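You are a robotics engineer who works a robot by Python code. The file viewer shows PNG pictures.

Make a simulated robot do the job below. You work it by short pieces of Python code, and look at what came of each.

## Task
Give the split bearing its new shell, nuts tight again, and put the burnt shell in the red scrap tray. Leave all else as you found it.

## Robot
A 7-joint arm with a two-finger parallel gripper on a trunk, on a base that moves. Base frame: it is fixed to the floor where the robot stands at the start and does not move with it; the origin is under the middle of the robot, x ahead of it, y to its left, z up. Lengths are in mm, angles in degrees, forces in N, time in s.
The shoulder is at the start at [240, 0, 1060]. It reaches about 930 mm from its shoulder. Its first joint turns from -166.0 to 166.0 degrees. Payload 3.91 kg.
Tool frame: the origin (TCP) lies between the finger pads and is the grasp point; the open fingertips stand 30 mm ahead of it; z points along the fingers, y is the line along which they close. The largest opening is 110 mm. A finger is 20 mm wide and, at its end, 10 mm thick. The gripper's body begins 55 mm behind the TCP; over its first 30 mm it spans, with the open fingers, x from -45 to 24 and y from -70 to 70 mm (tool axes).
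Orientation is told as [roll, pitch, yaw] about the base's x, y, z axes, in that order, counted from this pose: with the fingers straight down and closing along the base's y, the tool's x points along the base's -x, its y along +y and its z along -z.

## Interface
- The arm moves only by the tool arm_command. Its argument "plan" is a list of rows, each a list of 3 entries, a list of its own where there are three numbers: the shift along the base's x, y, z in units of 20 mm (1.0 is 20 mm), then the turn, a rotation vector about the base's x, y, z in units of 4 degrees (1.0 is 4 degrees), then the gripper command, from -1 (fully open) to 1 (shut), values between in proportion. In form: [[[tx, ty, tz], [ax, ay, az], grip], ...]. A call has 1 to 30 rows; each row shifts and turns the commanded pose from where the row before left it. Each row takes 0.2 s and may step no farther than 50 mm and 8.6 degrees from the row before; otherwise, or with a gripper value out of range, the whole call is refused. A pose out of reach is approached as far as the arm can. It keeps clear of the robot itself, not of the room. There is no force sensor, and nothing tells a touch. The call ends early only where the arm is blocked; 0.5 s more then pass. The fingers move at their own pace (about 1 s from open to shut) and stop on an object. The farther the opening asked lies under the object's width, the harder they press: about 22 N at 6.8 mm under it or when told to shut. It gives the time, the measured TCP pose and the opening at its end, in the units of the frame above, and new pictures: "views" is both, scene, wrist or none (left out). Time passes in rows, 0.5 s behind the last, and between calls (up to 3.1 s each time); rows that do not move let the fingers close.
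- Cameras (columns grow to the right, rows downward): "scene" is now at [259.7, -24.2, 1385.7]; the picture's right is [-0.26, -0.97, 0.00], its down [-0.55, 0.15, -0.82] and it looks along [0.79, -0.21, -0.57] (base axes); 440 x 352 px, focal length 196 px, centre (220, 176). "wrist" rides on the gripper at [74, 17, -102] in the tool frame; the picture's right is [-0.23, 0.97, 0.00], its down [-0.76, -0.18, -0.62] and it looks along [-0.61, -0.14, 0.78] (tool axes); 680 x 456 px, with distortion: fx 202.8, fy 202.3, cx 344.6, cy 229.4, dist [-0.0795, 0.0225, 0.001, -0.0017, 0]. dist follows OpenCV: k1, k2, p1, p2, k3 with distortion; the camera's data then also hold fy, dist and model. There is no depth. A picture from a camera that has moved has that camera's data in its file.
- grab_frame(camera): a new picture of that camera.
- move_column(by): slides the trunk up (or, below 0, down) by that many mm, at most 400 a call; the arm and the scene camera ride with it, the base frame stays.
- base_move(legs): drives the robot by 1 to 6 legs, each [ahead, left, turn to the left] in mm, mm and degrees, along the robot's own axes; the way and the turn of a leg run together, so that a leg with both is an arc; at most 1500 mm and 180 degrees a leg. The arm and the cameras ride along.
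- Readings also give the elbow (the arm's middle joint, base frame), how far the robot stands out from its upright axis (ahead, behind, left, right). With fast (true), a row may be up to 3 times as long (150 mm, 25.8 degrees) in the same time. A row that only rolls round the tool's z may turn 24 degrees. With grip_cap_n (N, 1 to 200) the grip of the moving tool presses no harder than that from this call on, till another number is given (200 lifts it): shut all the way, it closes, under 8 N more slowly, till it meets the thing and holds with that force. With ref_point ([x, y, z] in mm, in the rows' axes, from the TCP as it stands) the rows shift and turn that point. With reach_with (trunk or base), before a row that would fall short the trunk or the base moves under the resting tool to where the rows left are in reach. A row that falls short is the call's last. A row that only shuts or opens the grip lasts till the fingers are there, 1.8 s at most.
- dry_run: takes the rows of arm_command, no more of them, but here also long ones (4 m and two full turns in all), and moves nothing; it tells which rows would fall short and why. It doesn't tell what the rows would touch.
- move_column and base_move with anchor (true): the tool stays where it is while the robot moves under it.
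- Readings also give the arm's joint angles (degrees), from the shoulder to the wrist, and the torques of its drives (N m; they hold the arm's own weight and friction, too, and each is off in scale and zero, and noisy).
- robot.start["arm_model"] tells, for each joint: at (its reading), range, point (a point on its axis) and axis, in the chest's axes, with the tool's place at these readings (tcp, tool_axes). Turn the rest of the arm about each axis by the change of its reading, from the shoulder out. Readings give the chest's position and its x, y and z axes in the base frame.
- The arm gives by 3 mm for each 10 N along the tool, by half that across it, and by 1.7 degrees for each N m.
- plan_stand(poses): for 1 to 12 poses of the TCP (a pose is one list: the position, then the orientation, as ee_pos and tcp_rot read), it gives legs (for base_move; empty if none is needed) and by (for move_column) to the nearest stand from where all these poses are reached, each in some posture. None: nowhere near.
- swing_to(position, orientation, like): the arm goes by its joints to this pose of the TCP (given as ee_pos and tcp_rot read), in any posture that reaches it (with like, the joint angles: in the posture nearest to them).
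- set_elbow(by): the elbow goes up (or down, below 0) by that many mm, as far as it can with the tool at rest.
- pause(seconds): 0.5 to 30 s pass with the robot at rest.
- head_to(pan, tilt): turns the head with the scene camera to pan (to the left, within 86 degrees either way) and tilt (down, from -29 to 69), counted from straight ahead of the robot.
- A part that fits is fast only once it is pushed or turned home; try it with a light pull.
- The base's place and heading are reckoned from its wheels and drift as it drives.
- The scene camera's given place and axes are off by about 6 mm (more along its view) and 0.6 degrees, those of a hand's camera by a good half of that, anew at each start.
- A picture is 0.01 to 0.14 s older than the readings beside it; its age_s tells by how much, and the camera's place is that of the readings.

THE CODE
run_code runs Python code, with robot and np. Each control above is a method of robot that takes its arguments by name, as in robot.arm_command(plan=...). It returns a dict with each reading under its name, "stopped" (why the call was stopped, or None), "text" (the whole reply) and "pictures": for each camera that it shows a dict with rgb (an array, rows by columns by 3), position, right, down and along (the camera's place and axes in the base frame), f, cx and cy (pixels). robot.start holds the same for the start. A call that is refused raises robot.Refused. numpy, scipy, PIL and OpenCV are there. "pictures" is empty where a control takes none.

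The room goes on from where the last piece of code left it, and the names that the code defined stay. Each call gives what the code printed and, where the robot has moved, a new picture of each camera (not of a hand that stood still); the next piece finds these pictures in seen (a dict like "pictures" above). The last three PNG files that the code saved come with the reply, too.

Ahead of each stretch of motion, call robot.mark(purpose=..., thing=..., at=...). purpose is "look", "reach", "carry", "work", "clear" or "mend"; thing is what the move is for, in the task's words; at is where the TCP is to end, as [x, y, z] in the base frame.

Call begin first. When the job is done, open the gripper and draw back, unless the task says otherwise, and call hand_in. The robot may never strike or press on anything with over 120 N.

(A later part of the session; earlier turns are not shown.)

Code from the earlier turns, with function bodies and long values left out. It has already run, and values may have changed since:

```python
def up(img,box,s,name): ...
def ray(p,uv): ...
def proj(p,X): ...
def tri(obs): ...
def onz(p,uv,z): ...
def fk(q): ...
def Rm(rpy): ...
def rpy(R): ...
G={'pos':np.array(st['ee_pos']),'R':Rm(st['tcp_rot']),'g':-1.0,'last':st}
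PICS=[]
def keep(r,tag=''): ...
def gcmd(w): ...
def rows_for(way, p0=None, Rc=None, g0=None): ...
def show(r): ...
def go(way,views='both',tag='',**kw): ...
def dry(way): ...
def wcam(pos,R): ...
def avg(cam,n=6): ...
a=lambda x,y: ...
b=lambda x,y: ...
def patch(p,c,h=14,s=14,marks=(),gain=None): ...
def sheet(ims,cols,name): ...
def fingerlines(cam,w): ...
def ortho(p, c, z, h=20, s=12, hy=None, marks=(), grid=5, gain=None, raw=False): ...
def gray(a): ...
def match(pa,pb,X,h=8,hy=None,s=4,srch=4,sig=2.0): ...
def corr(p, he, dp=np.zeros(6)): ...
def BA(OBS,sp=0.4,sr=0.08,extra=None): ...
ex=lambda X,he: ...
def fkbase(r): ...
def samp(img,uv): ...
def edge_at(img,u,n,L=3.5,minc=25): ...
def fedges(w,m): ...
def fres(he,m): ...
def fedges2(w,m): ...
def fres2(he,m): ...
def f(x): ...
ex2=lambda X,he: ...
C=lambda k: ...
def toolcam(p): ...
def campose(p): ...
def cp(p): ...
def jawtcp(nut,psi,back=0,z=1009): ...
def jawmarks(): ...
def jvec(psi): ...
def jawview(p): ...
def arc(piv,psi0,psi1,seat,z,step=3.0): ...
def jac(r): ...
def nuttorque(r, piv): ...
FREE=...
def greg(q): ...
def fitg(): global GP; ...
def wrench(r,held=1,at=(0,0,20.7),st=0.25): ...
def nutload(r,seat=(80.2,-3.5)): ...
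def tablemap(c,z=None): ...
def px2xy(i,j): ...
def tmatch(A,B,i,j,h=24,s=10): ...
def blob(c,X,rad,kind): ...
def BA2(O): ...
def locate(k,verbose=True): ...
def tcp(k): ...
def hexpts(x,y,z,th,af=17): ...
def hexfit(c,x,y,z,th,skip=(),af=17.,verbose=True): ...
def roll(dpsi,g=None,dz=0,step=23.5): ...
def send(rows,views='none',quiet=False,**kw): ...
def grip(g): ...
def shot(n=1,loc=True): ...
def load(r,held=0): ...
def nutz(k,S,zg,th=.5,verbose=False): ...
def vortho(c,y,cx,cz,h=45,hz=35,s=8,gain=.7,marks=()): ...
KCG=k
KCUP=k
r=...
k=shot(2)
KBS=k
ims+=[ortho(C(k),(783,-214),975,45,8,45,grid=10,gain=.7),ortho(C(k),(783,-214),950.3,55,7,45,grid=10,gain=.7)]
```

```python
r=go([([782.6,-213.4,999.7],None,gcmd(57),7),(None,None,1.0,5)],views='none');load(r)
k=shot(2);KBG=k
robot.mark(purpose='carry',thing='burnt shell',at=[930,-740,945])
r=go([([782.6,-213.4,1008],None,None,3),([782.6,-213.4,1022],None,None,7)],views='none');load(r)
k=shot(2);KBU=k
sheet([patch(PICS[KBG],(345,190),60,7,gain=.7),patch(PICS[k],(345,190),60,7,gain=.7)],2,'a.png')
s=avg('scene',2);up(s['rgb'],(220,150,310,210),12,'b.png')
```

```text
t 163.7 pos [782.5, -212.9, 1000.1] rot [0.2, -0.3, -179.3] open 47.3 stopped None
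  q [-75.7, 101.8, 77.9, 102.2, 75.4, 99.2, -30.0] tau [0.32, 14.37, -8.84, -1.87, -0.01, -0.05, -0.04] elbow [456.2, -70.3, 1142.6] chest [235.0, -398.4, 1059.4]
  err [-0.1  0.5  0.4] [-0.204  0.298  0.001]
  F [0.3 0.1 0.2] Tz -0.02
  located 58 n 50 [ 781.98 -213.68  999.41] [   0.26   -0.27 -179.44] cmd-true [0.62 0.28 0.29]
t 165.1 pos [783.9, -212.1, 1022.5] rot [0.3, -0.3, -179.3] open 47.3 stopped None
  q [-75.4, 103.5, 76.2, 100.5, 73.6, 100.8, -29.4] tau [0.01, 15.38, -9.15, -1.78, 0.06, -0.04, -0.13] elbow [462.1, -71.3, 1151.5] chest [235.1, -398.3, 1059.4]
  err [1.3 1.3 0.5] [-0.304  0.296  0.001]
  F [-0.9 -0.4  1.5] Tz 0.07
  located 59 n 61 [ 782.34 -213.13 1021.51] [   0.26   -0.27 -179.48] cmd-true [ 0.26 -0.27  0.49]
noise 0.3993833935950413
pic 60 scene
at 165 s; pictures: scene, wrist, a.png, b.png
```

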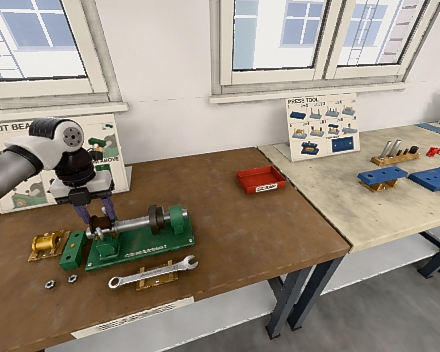

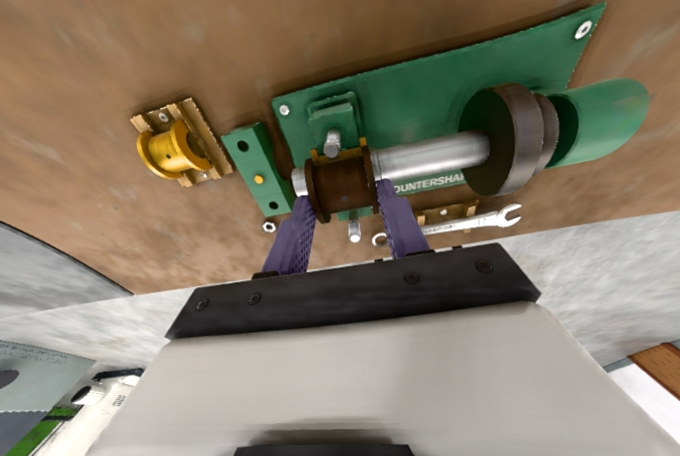

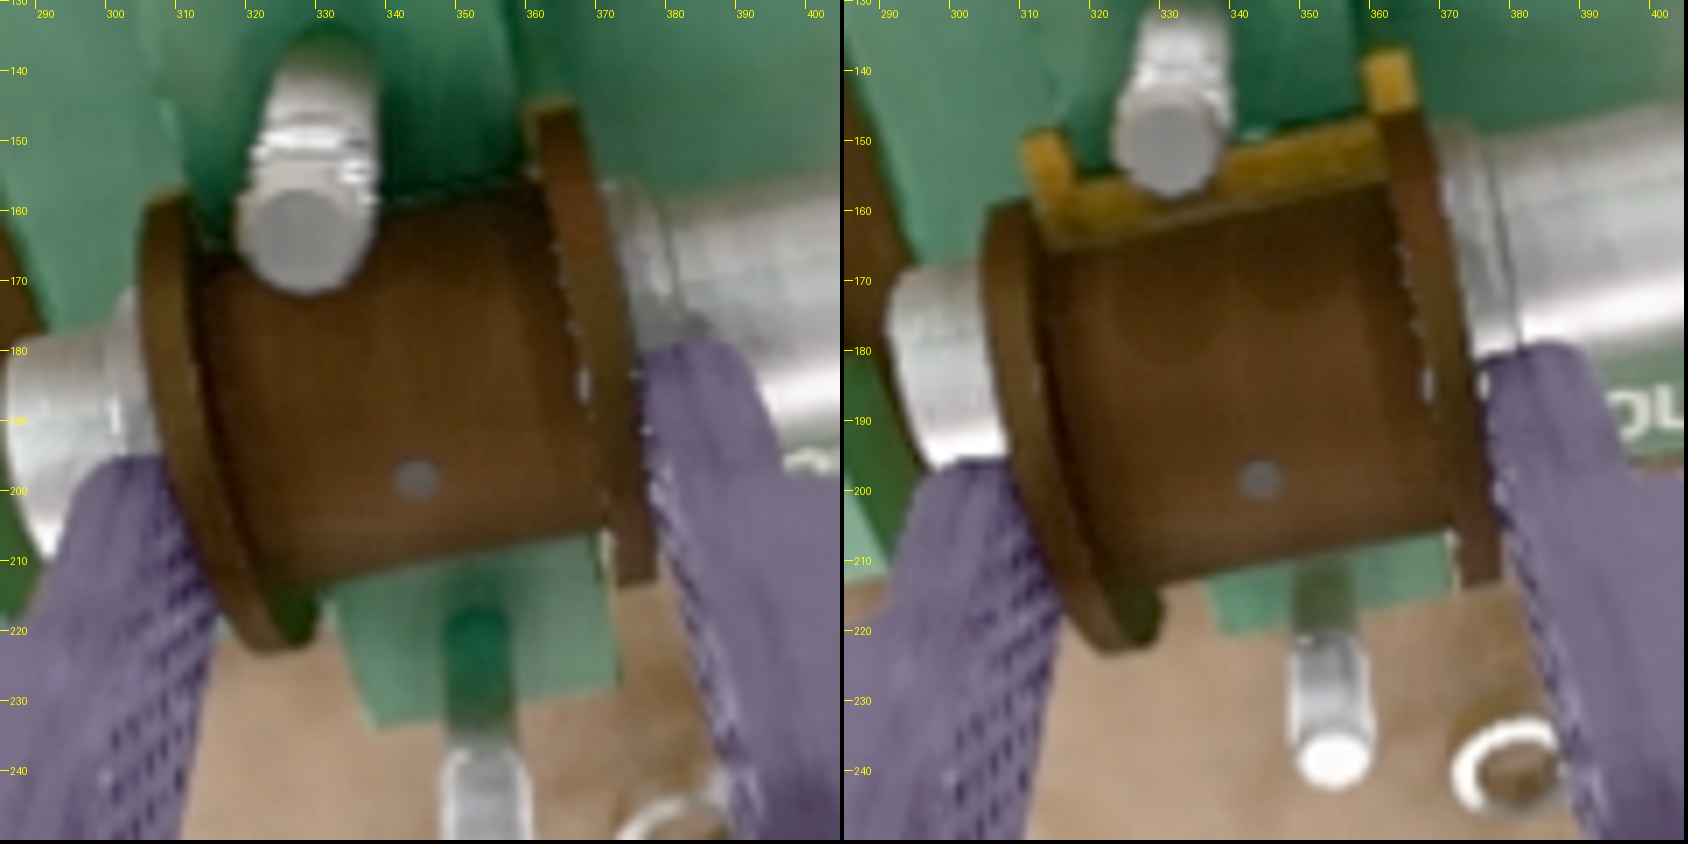

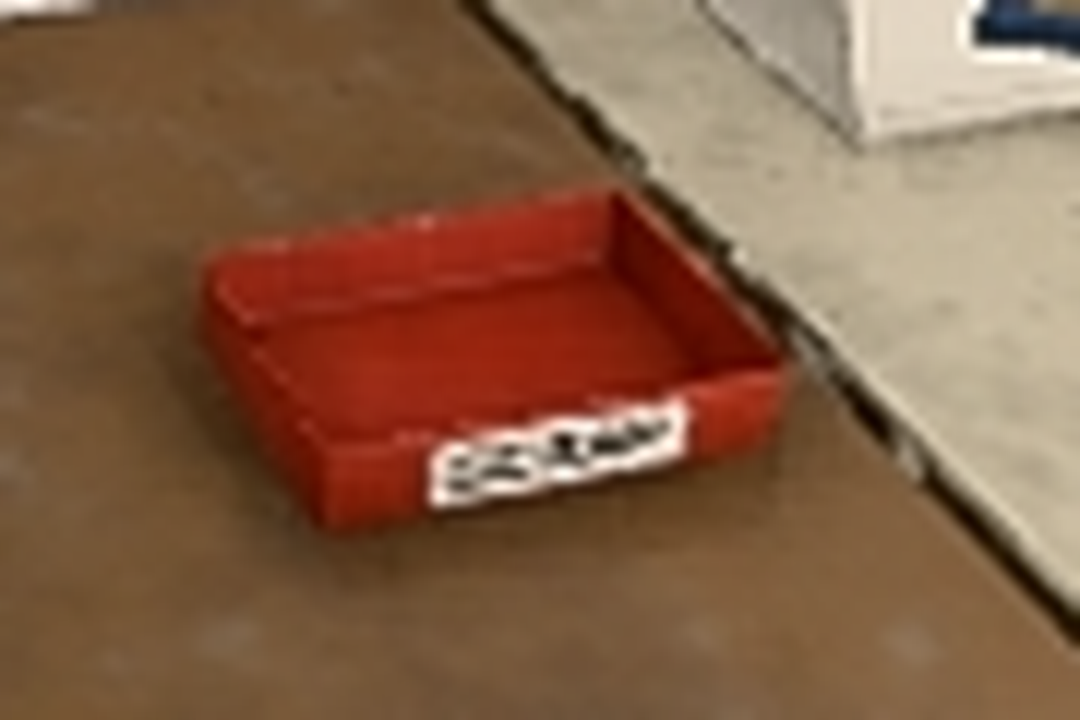

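```python
s=PICS[60];b=lambda x,y:(x/12+220,y/12+150)
B0=onz(s,b(330,530),888);print(B0,onz(s,b(765,450),888))
o,d=ray(s,b(325,450));zr=(o+d*np.linalg.norm((B0-o)[:2])/np.linalg.norm(d[:2]))[2];print(zr)
Cn=np.array([onz(s,b(*q),zr) for q in[(325,450),(792,368),(625,190),(205,262)]]);print(Cn,Cn.mean(0))
way=[([782.6,-213.4,1065],None,None,20),([850,-400,1085],None,None,48),([935,-740,1020],None,None,48),([935,-745,932],None,None,25)]
dry(way)
```

```text
[ 891.765 -686.073  888.   ] [ 890.921 -845.041  888.   ]
920.6131102851866
[[ 893.595 -682.296  920.613]
 [ 892.638 -849.367  920.613]
 [1009.342 -849.639  920.613]
 [1005.942 -682.125  920.613]] [ 950.379 -765.857  920.613]
20 every row is in reach
at 165 s; pictures: scene, wrist
```

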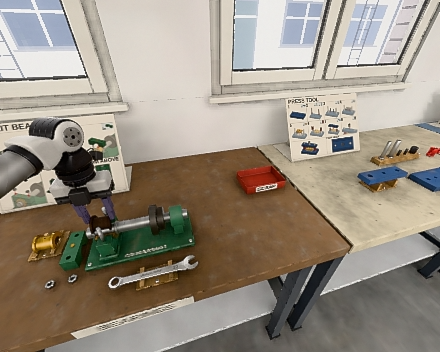

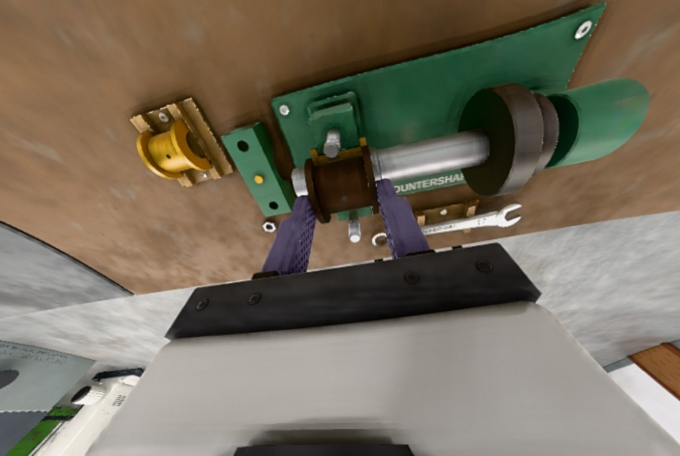

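```python
robot.mark(purpose='carry',thing='burnt shell',at=[942,-742,933])
way=[([782.6,-213.4,1062],None,None,20),([800,-260,1080],None,None,40),([850,-420,1075],None,None,48),([932,-710,1020],None,None,48),([942,-742,985],None,None,25)]
r=go(way,views='none');load(r)
k=shot(2,loc=False);print(cp(PICS[k]))
sheet([ortho(C(k),(952,-760),912,80,4,110,grid=20),ortho(C(k),(952,-760),883,80,4,110,grid=20)],2,'a.png')
```

```text
t 169.0 pos [941.0, -740.2, 984.7] rot [0.1, 0.0, -179.4] open 47.3 stopped None
  q [10.6, 103.3, 97.1, 36.0, 76.4, 96.5, -47.8] tau [0.12, 23.05, -5.47, -1.71, 0.09, -0.11, -0.11] elbow [671.5, -501.6, 1138.6] chest [235.0, -397.8, 1060.9]
  err [-1.   1.8 -0.3] [-0.1   -0.001 -0.1  ]
  F [ 0.1 -0.1  1.1] Tz 0.04
cam pose [ 940.56  -740.328  984.062] [   0.187    0.064 -179.46 ] cmd [ 942. -742.  985.] [   0.     0.  -179.3]
(array([ 940.56 , -740.328,  984.062]), array([[ 1.   ,  0.009,  0.001],
       [ 0.009, -1.   , -0.003],
       [ 0.001,  0.003, -1.   ]]))
at 169 s; pictures: scene, wrist, a.png
```

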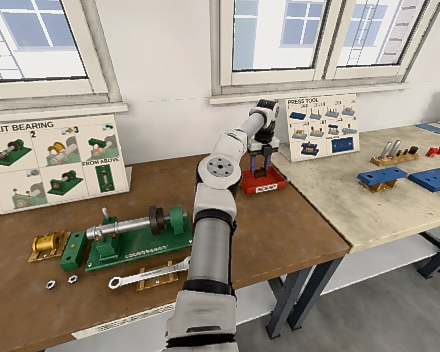

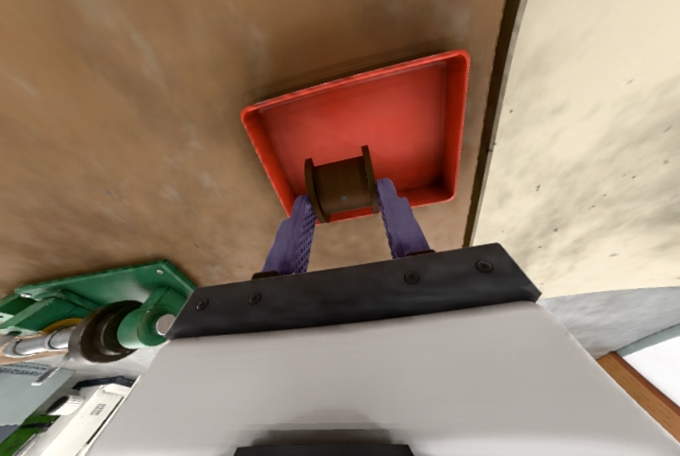

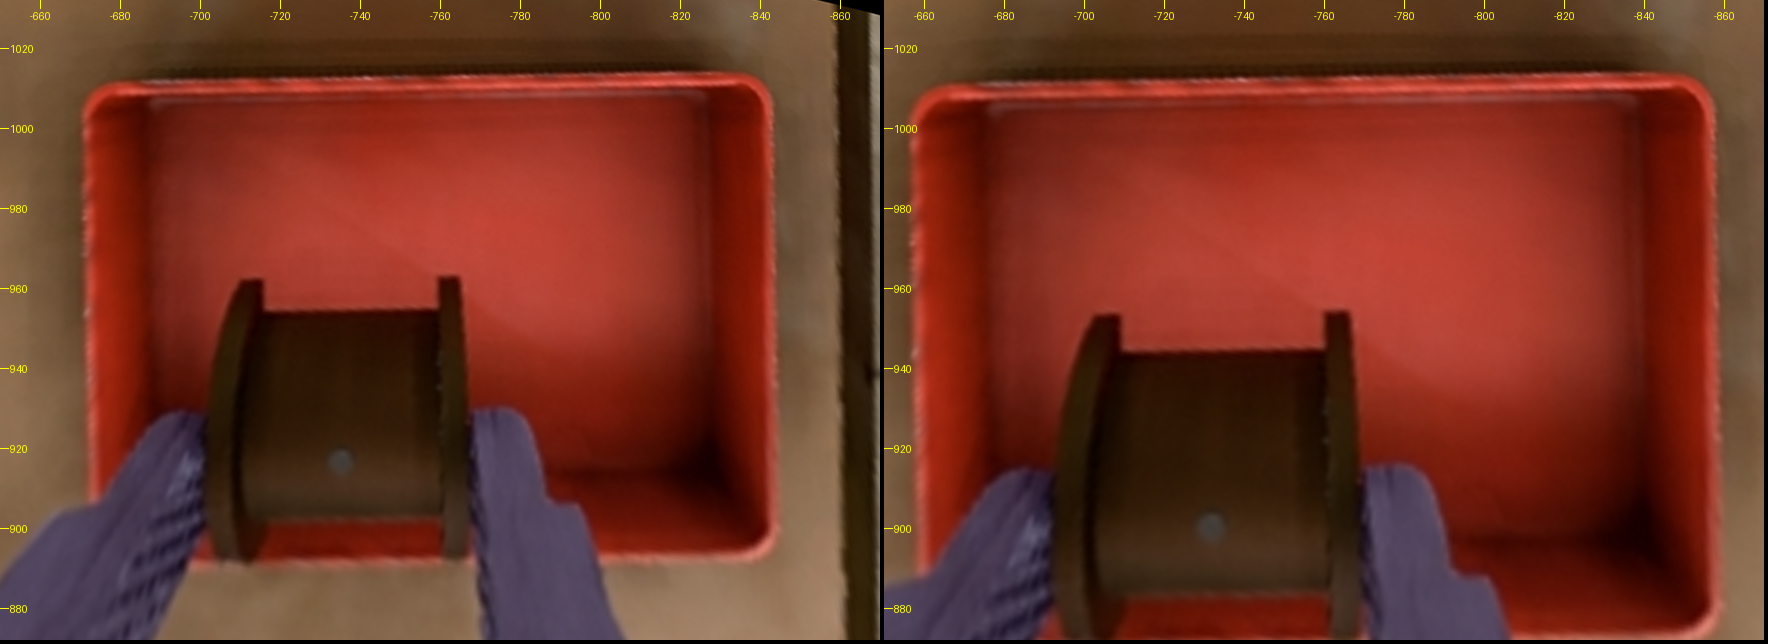

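```python
r=go([([944,-744,942],None,None,15),([944,-744,932.6],None,None,3)],views='none');load(r)
robot.mark(purpose='clear',thing='burnt shell',at=[940,-735,990])
r=go([(None,None,gcmd(62),5),([944,-744,975],None,None,15)],views='none')
k=shot(1,loc=False)
ims=[patch(PICS[k],(360,150),120,2.5 and 3)]
for kk in (56,57,40,19,20):ims.append(ortho(C(kk),(830,-34),916,45,8,45,grid=10))
sheet(ims,3,'b.png')
```

```text
t 170.7 pos [945.0, -743.2, 935.3] rot [0.2, 0.0, -179.4] open 47.3 stopped None
  q [9.8, 99.5, 98.2, 38.3, 77.6, 92.3, -48.9] tau [0.81, 20.87, -4.76, -1.53, 0.11, 0.04, -0.05] elbow [675.8, -497.0, 1117.0] chest [234.8, -397.8, 1061.0]
  err [1.  0.8 2.7] [-0.2   -0.002 -0.1  ]
  F [ 0.2 -0.6 -2.3] Tz -0.01
t 172.4 pos [944.0, -743.6, 975.0] rot [0.2, -0.1, -179.4] open 62.3 stopped None
  q [12.0, 102.3, 97.4, 33.6, 76.9, 96.1, -46.7] tau [0.39, 22.28, -4.96, -1.34, 0.04, -0.01, -0.13] elbow [673.7, -507.9, 1134.0] chest [234.9, -397.9, 1060.9]
  err [0.  0.4 0. ] [-0.201  0.098 -0.1  ]
at 172 s; pictures: scene, wrist
```

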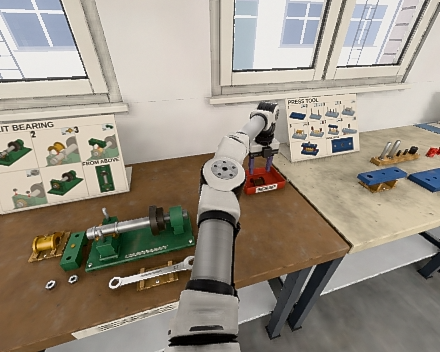

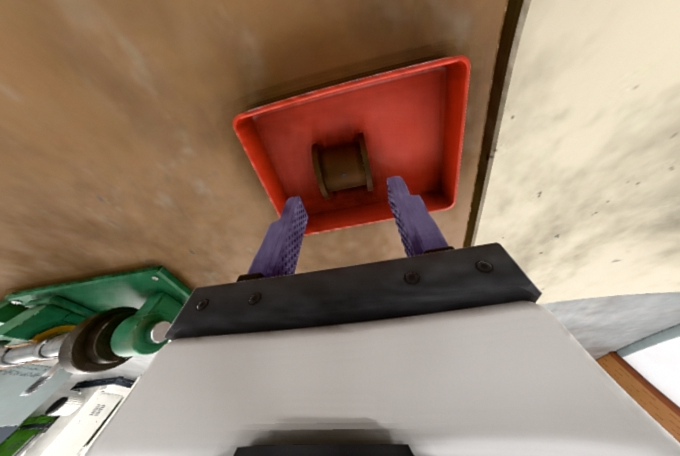

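View /workdir/runs/start0/b.png

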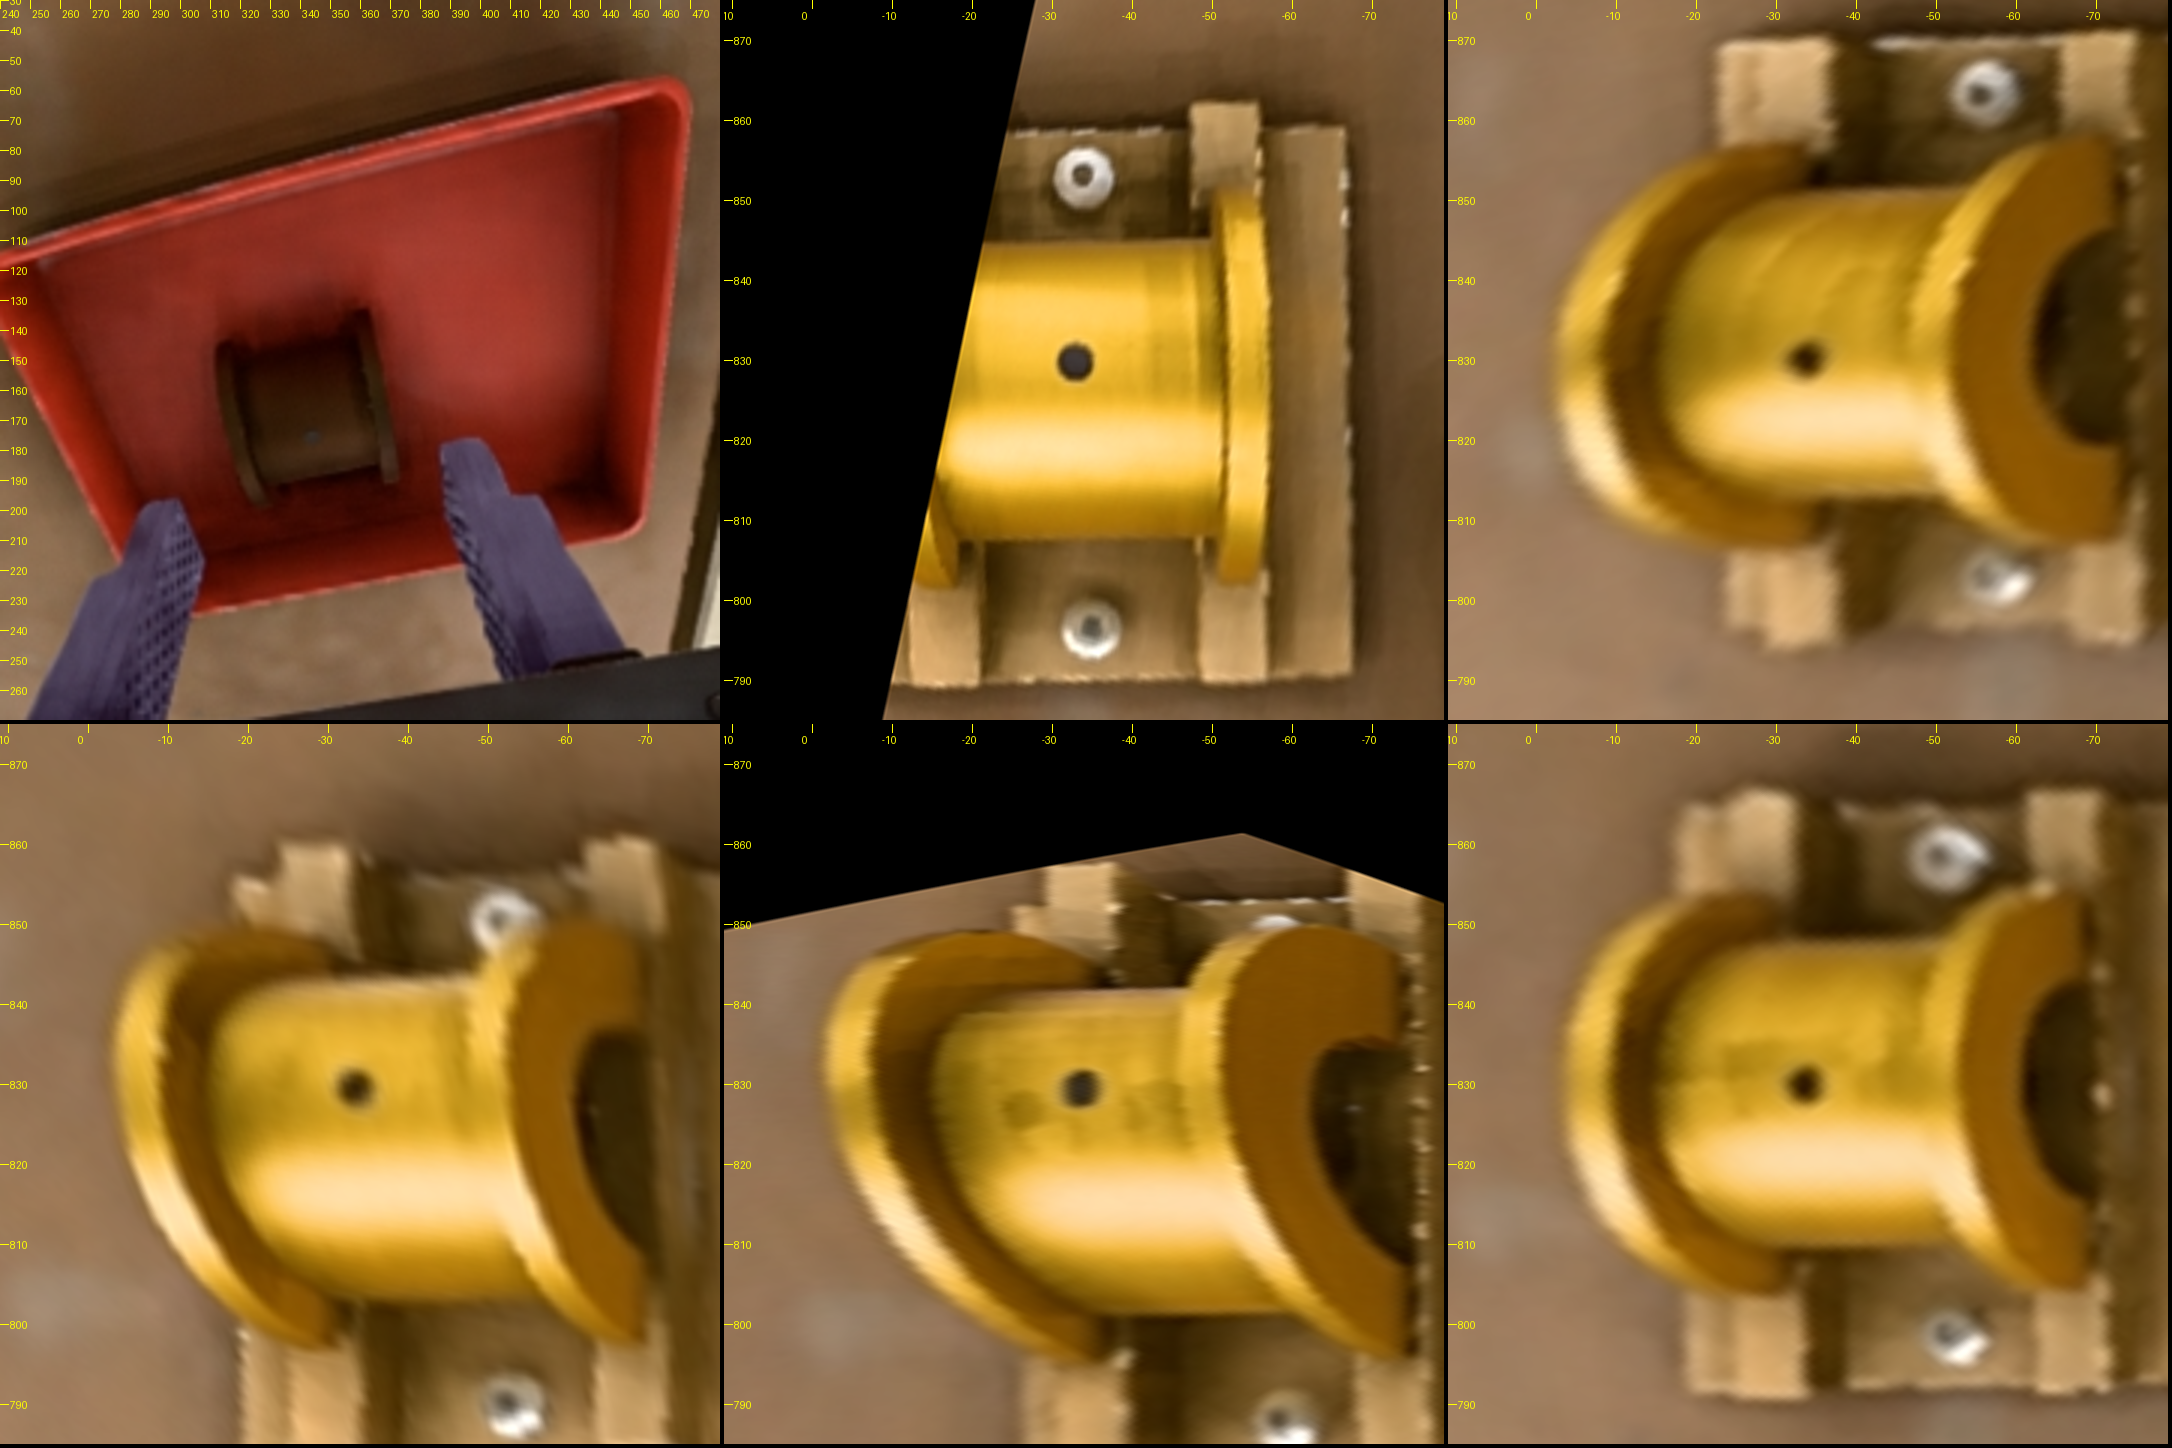

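```python
robot.mark(purpose='reach',thing='new shell',at=[829.8,-33,943])
way=[([930,-690,1020],None,None,45),([860,-400,1065],None,gcmd(58),48),([832,-120,1050],None,None,48),([830.3,-35,1000],None,None,40),([830.3,-32.6,968],None,None,20)]
dry(way)
r=go(way,views='none');load(r)
k=shot(2);KNS=k
sheet([ortho(C(k),(830,-33),915.6,42,9,42,grid=10,marks=[[[829.8,-33]]]),ortho(C(k),(830,-33),893.6,42,9,42,grid=10,marks=[[[829.8,-33]]])],2,'a.png')
```

```text
20 every row is in reach
t 176.8 pos [829.8, -31.9, 964.7] rot [0.0, -0.1, -179.4] open 58.4 stopped None
  q [-73.5, 101.4, 88.6, 71.4, 79.6, 95.0, 0.3] tau [0.48, 19.07, -8.08, -1.12, 0.07, -0.04, -0.12] elbow [472.6, -71.7, 1133.0] chest [235.0, -397.8, 1060.8]
  err [-0.5  0.7 -3.3] [-0.001  0.1   -0.1  ]
  F [ 0.2 -0.4 -0.1] Tz 0.05
  located 63 n 29 [828.81 -32.41 964.86] [   0.02   -0.05 -179.41] cmd-true [ 1.49 -0.19  3.14]
at 177 s; pictures: scene, wrist, a.png
```

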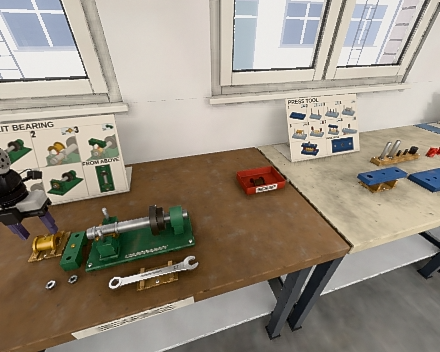

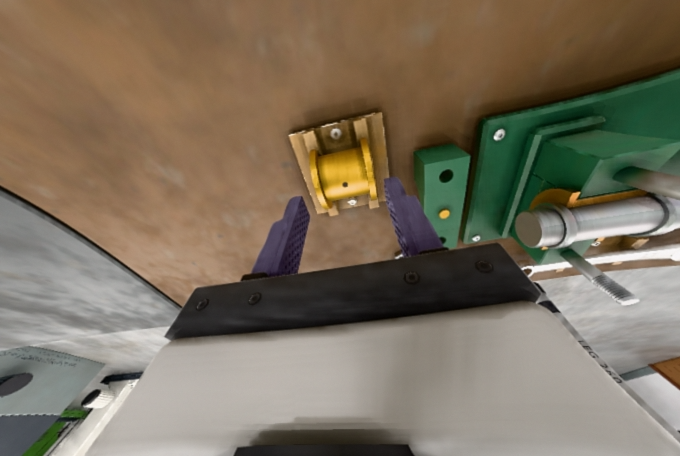

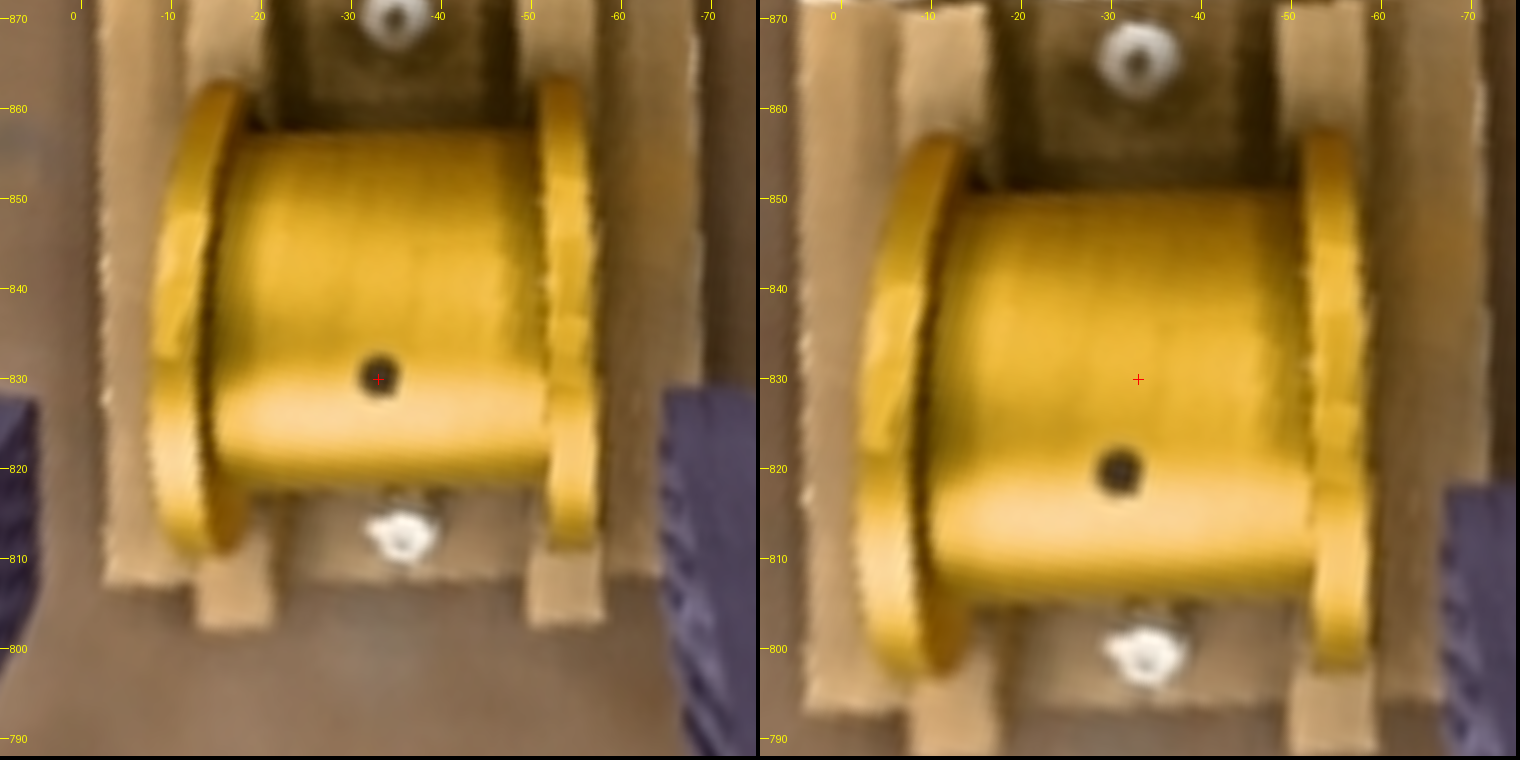

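```python
FREE.append((r['joint angles'],r['joint torques']))
r=go([([830.8,-33.1,946.6],None,None,7),(None,None,1.0,5)],views='none');load(r)
k=shot(2);KNG=k
robot.mark(purpose='carry',thing='new shell',at=[782.8,-213.7,1000])
r=go([([830.8,-33.1,965],None,None,10),([822,-60,1030],None,None,35),([790,-170,1065],None,None,40),([783.2,-213.3,1062],None,None,25),([783.2,-213.3,1028],None,None,14)],views='none');load(r)
k=shot(2);KNU=k
sheet([patch(PICS[kk],(345,190),60,6,gain=.7) for kk in(KBU,KNG,KNU)],3,'a.png')
```

```text
t 179.0 pos [831.1, -32.5, 945.9] rot [0.0, -0.1, -179.4] open 47.2 stopped None
  q [-73.6, 100.1, 89.6, 72.2, 80.6, 93.5, -0.2] tau [0.21, 18.91, -8.25, -1.07, 0.06, -0.07, -0.09] elbow [470.7, -68.8, 1124.5] chest [234.9, -397.9, 1060.8]
  err [ 0.3  0.6 -0.7] [-0.001  0.1   -0.1  ]
  F [-0.1 -0.2 -0.2] Tz 0.02
  located 64 n 22 [829.88 -32.94 946.58] [   0.     -0.09 -179.41] cmd-true [ 0.92 -0.16  0.02]
t 182.0 pos [781.3, -213.0, 1029.2] rot [0.0, -0.1, -179.4] open 47.2 stopped None
  q [-76.6, 108.7, 79.5, 100.6, 69.6, 96.4, -28.1] tau [-0.25, 14.33, -8.97, -2.56, 0.12, -0.08, -0.11] elbow [452.6, -76.6, 1183.0] chest [234.9, -397.8, 1061.8]
  err [-1.9  0.3  1.2] [-0.001  0.1   -0.1  ]
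  F [-1.   0.2  0.8] Tz 0.04
  located 65 n 68 [ 781.39 -213.63 1028.4 ] [   0.05   -0.07 -179.37] cmd-true [ 1.81  0.33 -0.4 ]
at 182 s; pictures: scene, wrist
```

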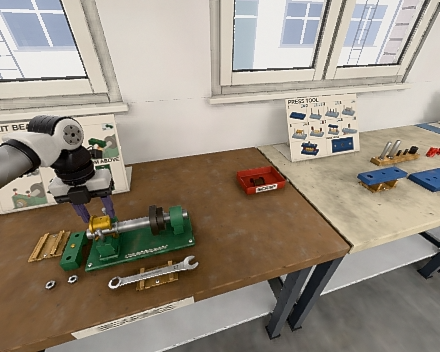

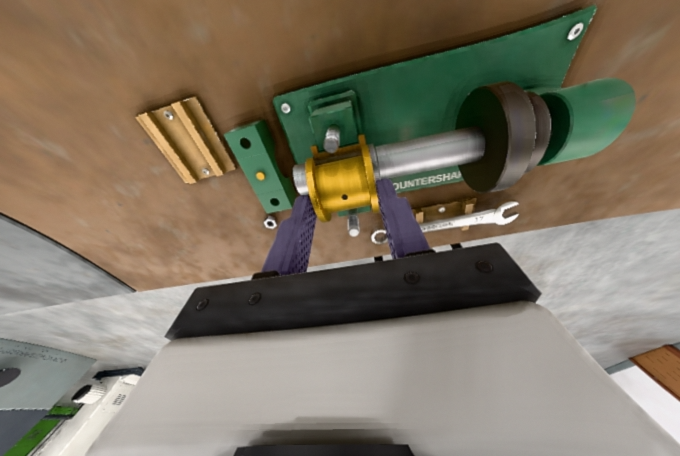

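View /workdir/runs/start0/a.png

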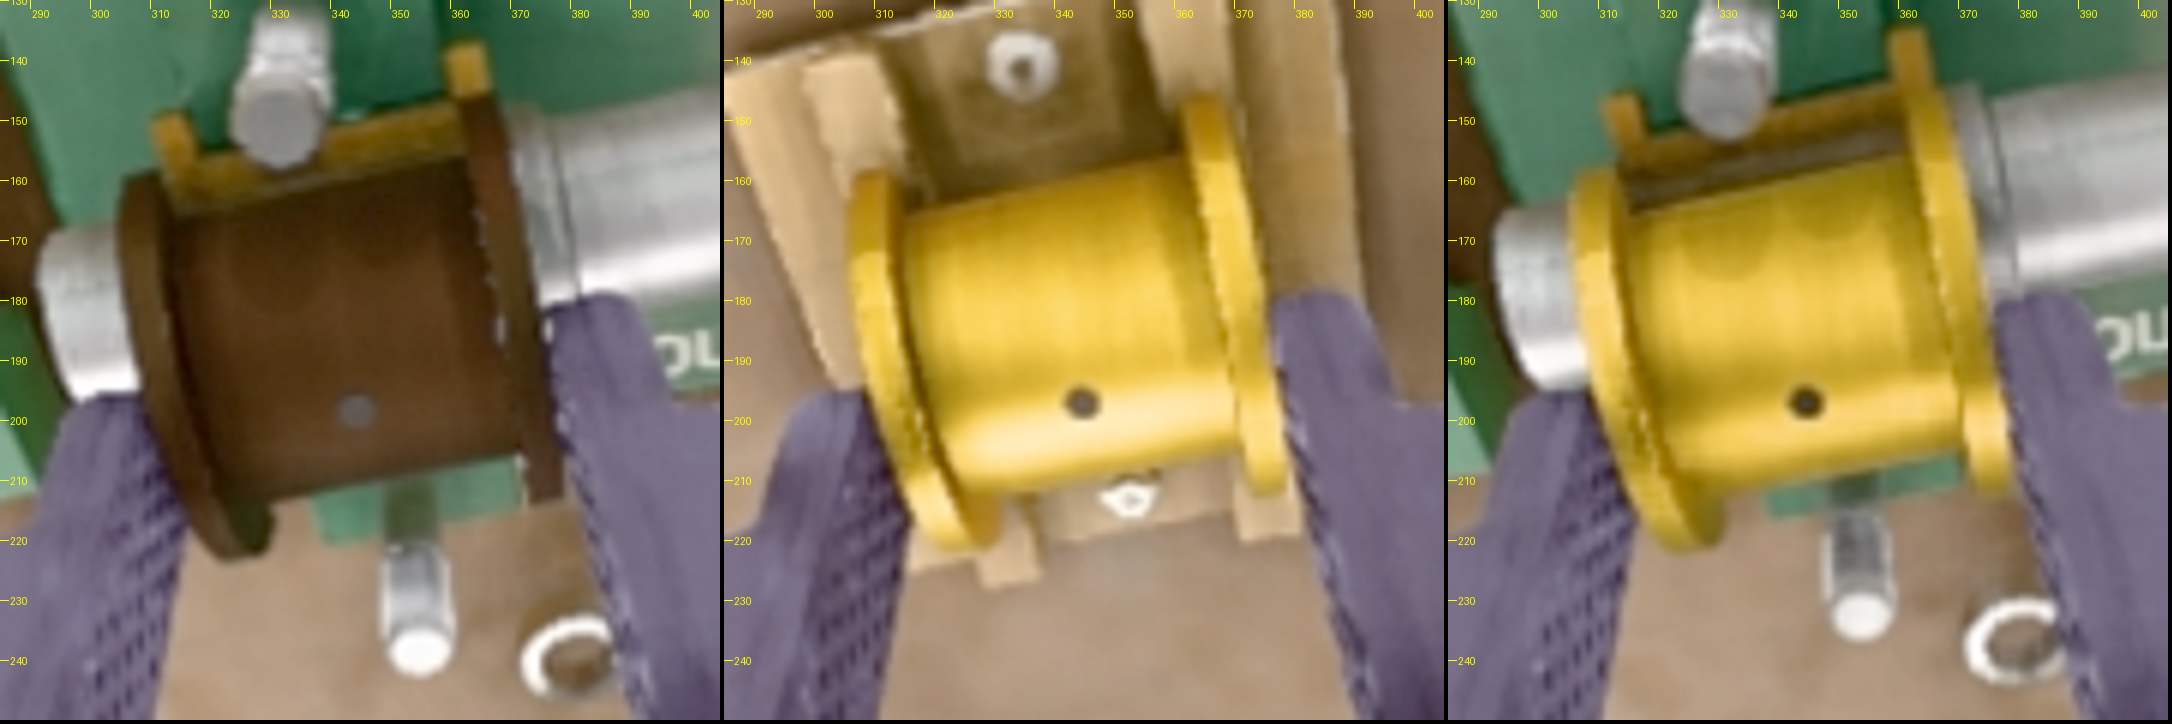

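```python
r=go([([784.1,-213.3,1013.5],None,None,6)],views='none');load(r)
k=shot(2);t,R=tcp(k);e=np.array([782.75,-213.68])-t[:2];e[abs(e)<.35]=0
p0=G['pos'].copy()
r=go([(p0+[e[0],e[1],-2.5],None,None,3),(p0+[e[0],e[1],1000.9-t[2]],None,None,2.5)],views='none');load(r)
k=shot(2)
sheet([patch(PICS[kk],(345,190),60,7,gain=.7) for kk in(KBG,k)],2,'a.png')
```

```text
t 183.2 pos [783.7, -213.7, 1013.8] rot [0.0, -0.1, -179.3] open 47.2 stopped None
  q [-76.5, 107.7, 80.8, 101.4, 70.8, 95.2, -28.4] tau [0.05, 15.2, -9.32, -2.37, -0.03, 0.07, -0.05] elbow [451.1, -73.6, 1176.6] chest [234.8, -397.8, 1061.8]
  err [-0.4 -0.4  0.3] [-0.001  0.1    0.   ]
  F [-1.2 -0.3  2.3] Tz -0.01
  located 66 n 61 [ 782.8  -213.86 1013.75] [   0.03   -0.1  -179.38] cmd-true [ 1.3   0.56 -0.25]
t 184.6 pos [782.5, -212.8, 1002.4] rot [0.0, -0.1, -179.3] open 47.2 stopped None
  q [-76.6, 106.9, 81.8, 102.1, 71.7, 94.3, -28.6] tau [0.65, 13.3, -7.15, -2.47, 0.15, 0.05, -0.03] elbow [451.9, -72.5, 1170.5] chest [234.6, -397.9, 1062.0]
  err [-1.6    0.5    1.755] [-0.001  0.1    0.   ]
  F [ 1.6  0.4 -3.4] Tz -0.03
  located 67 n 52 [ 782.97 -213.31 1002.26] [  -0.01   -0.12 -179.38] cmd-true [ 1.13  0.01 -1.62]
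at 185 s; pictures: scene, wrist, a.png
```

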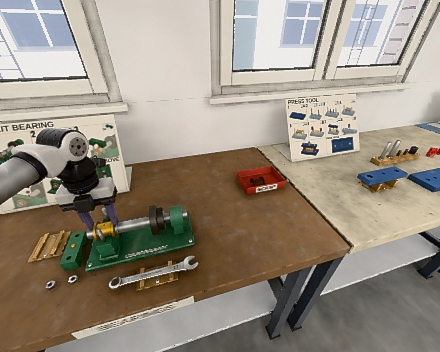

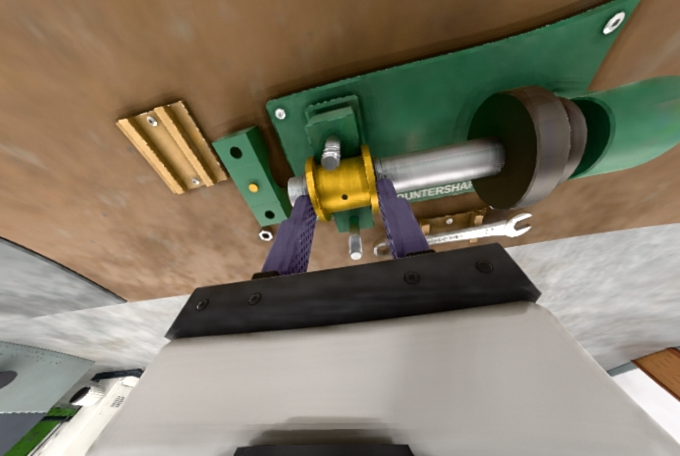

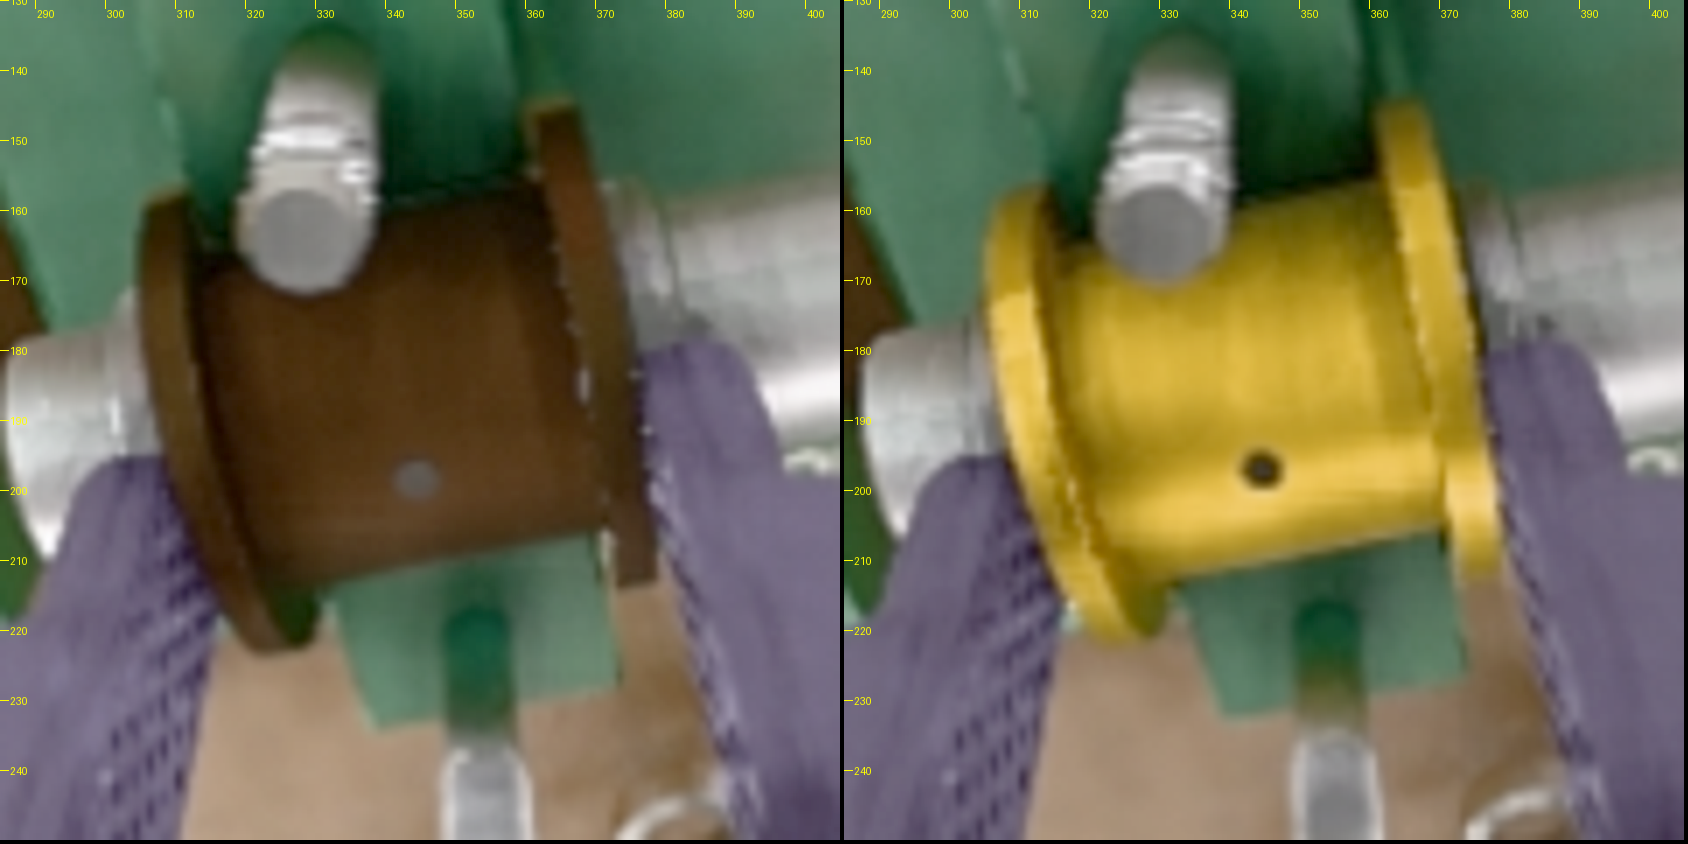

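```python
robot.mark(purpose='work',thing='new shell, press home',at=[782.8,-213.6,1001])
p0=G['pos'].copy()
r=go([(p0+[0,-.2,-2],None,None,1.5)],views='none');load(r);k=shot(1)
robot.mark(purpose='clear',thing='new shell',at=[783,-213.6,1035])
r=go([(p0+[0,-.2,1],None,None,3),(None,None,gcmd(60),5),([784,-213.4,1030],None,None,12)],views='none');load(r)
k=shot(2);KNP=k
sheet([ortho(C(kk),(790,-214),971,40,10,36,grid=10,gain=.7,marks=[[[782.8,-213.6]]]) for kk in(KBS,k)],2,'a.png')
```

```text
t 185.2 pos [782.5, -212.8, 1002.4] rot [0.0, -0.1, -179.3] open 47.2 stopped None
  q [-76.6, 106.9, 81.8, 102.0, 71.7, 94.3, -28.6] tau [0.66, 12.06, -5.88, -1.66, -0.01, -0.02, -0.05] elbow [451.9, -72.5, 1170.5] chest [234.4, -397.9, 1062.0]
  err [-1.6    0.7    3.755] [-0.001  0.1    0.   ]
  F [ 0.8 -0.2 -7.4] Tz -0.01
  located 68 n 53 [ 782.95 -213.37 1002.24] [  -0.01   -0.11 -179.38] cmd-true [ 1.15 -0.13 -3.59]
t 187.0 pos [786.0, -214.2, 1031.0] rot [0.0, 0.0, -179.3] open 60.2 stopped None
  q [-76.2, 108.9, 79.6, 99.9, 69.5, 96.5, -27.8] tau [0.75, 14.58, -8.29, -2.99, 0.0, 0.05, -0.02] elbow [453.0, -80.8, 1184.4] chest [234.7, -397.9, 1061.9]
  err [ 2.  -0.8  1. ] [0. 0. 0.]
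  F [ 1.4 -0.   0.5] Tz -0.04
  located 69 n 70 [ 784.37 -213.17 1030.72] [   0.07   -0.08 -179.34] cmd-true [-0.37 -0.23 -0.72]
at 187 s; pictures: scene, wrist, a.png
```

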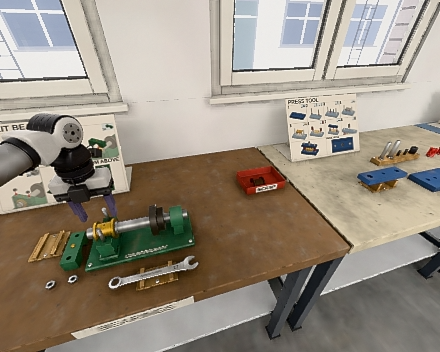

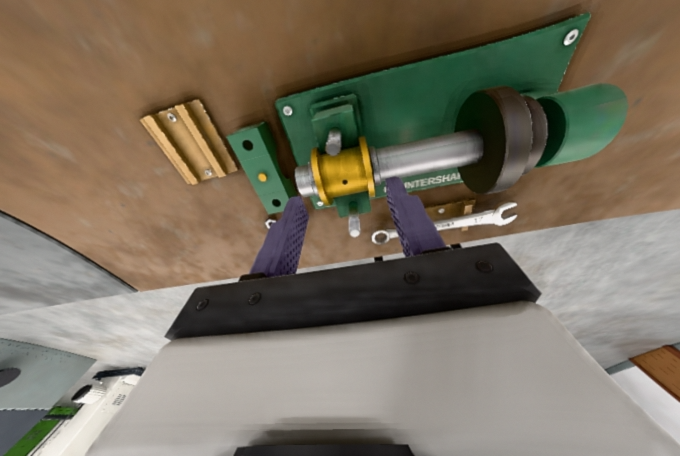

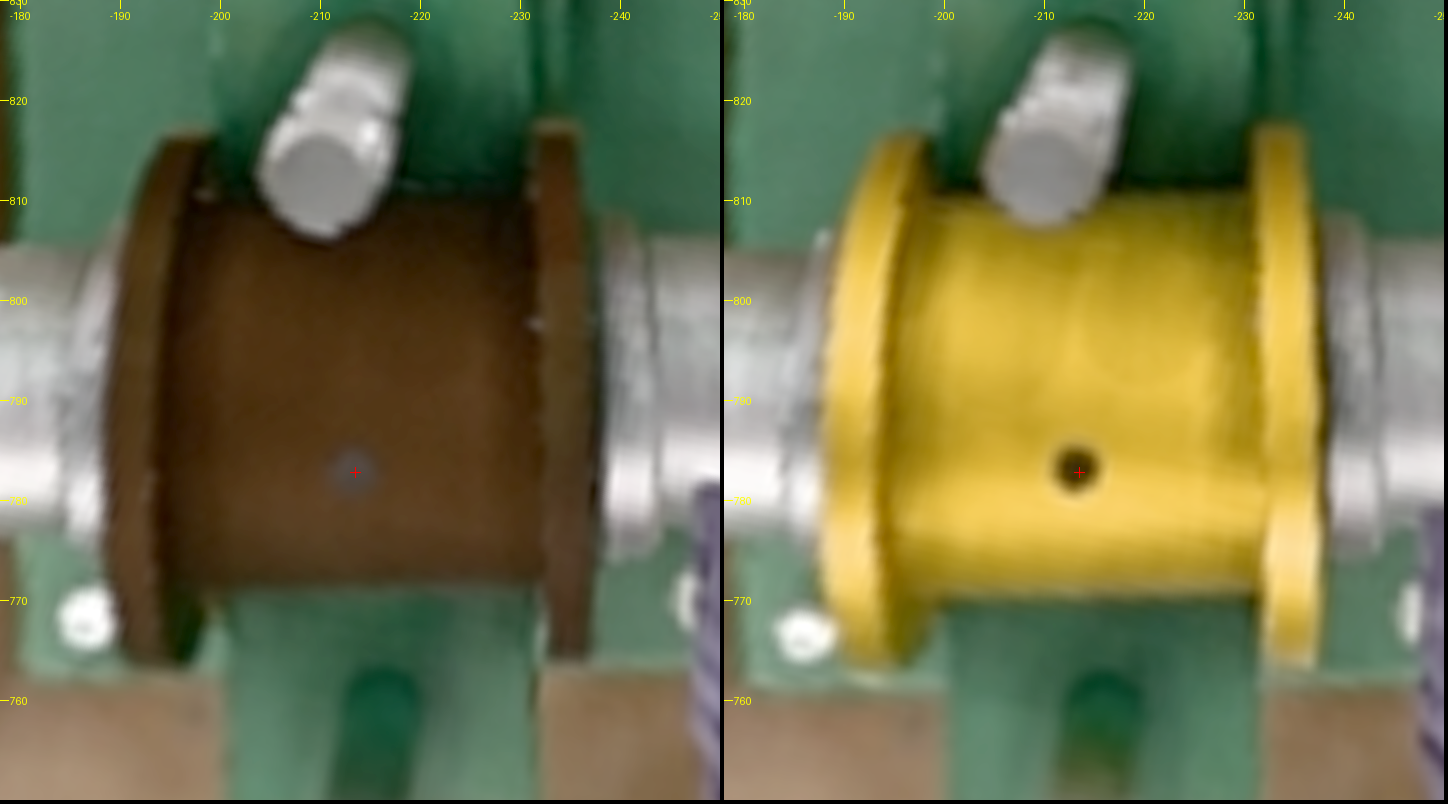

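```python
robot.mark(purpose='reach',thing='bearing cap',at=[783.2,-116.4,918])
r=go([([784,-190,1042],[0,0,205],-1.0,30,8.4),([783.7,-120,1015],[0,0,262],None,30,8.4),([783.7,-116,955],[0,0,271.1],None,25,8.4)],views='none');load(r)
k=shot(2);t,R=tcp(k)
sheet([ortho(C(k),(783,-116),912.8,65,6,40,grid=10,marks=[[[820.2,-115.7]],[[746.2,-117.1]]])],1,'a.png')
```

```text
t 190.0 pos [783.2, -117.2, 954.6] rot [0.0, -0.3, -88.9] open 109.5 stopped None
  q [-81.3, 107.8, 92.0, 94.7, 72.1, 86.6, -104.2] tau [0.64, 15.79, -8.79, -2.65, -0.02, 0.04, -0.04] elbow [423.9, -63.9, 1169.4] chest [235.3, -397.5, 1060.5]
  err [-0.5 -1.2 -0.4] [-0.3   -0.006 -0.   ]
  F [0.8 0.  0.6] Tz -0.02
  located 70 n 45 [ 782.7  -117.1   954.73] [  0.04  -0.26 -88.93] cmd-true [1.   1.1  0.27]
at 190 s; pictures: scene, wrist, a.png
```

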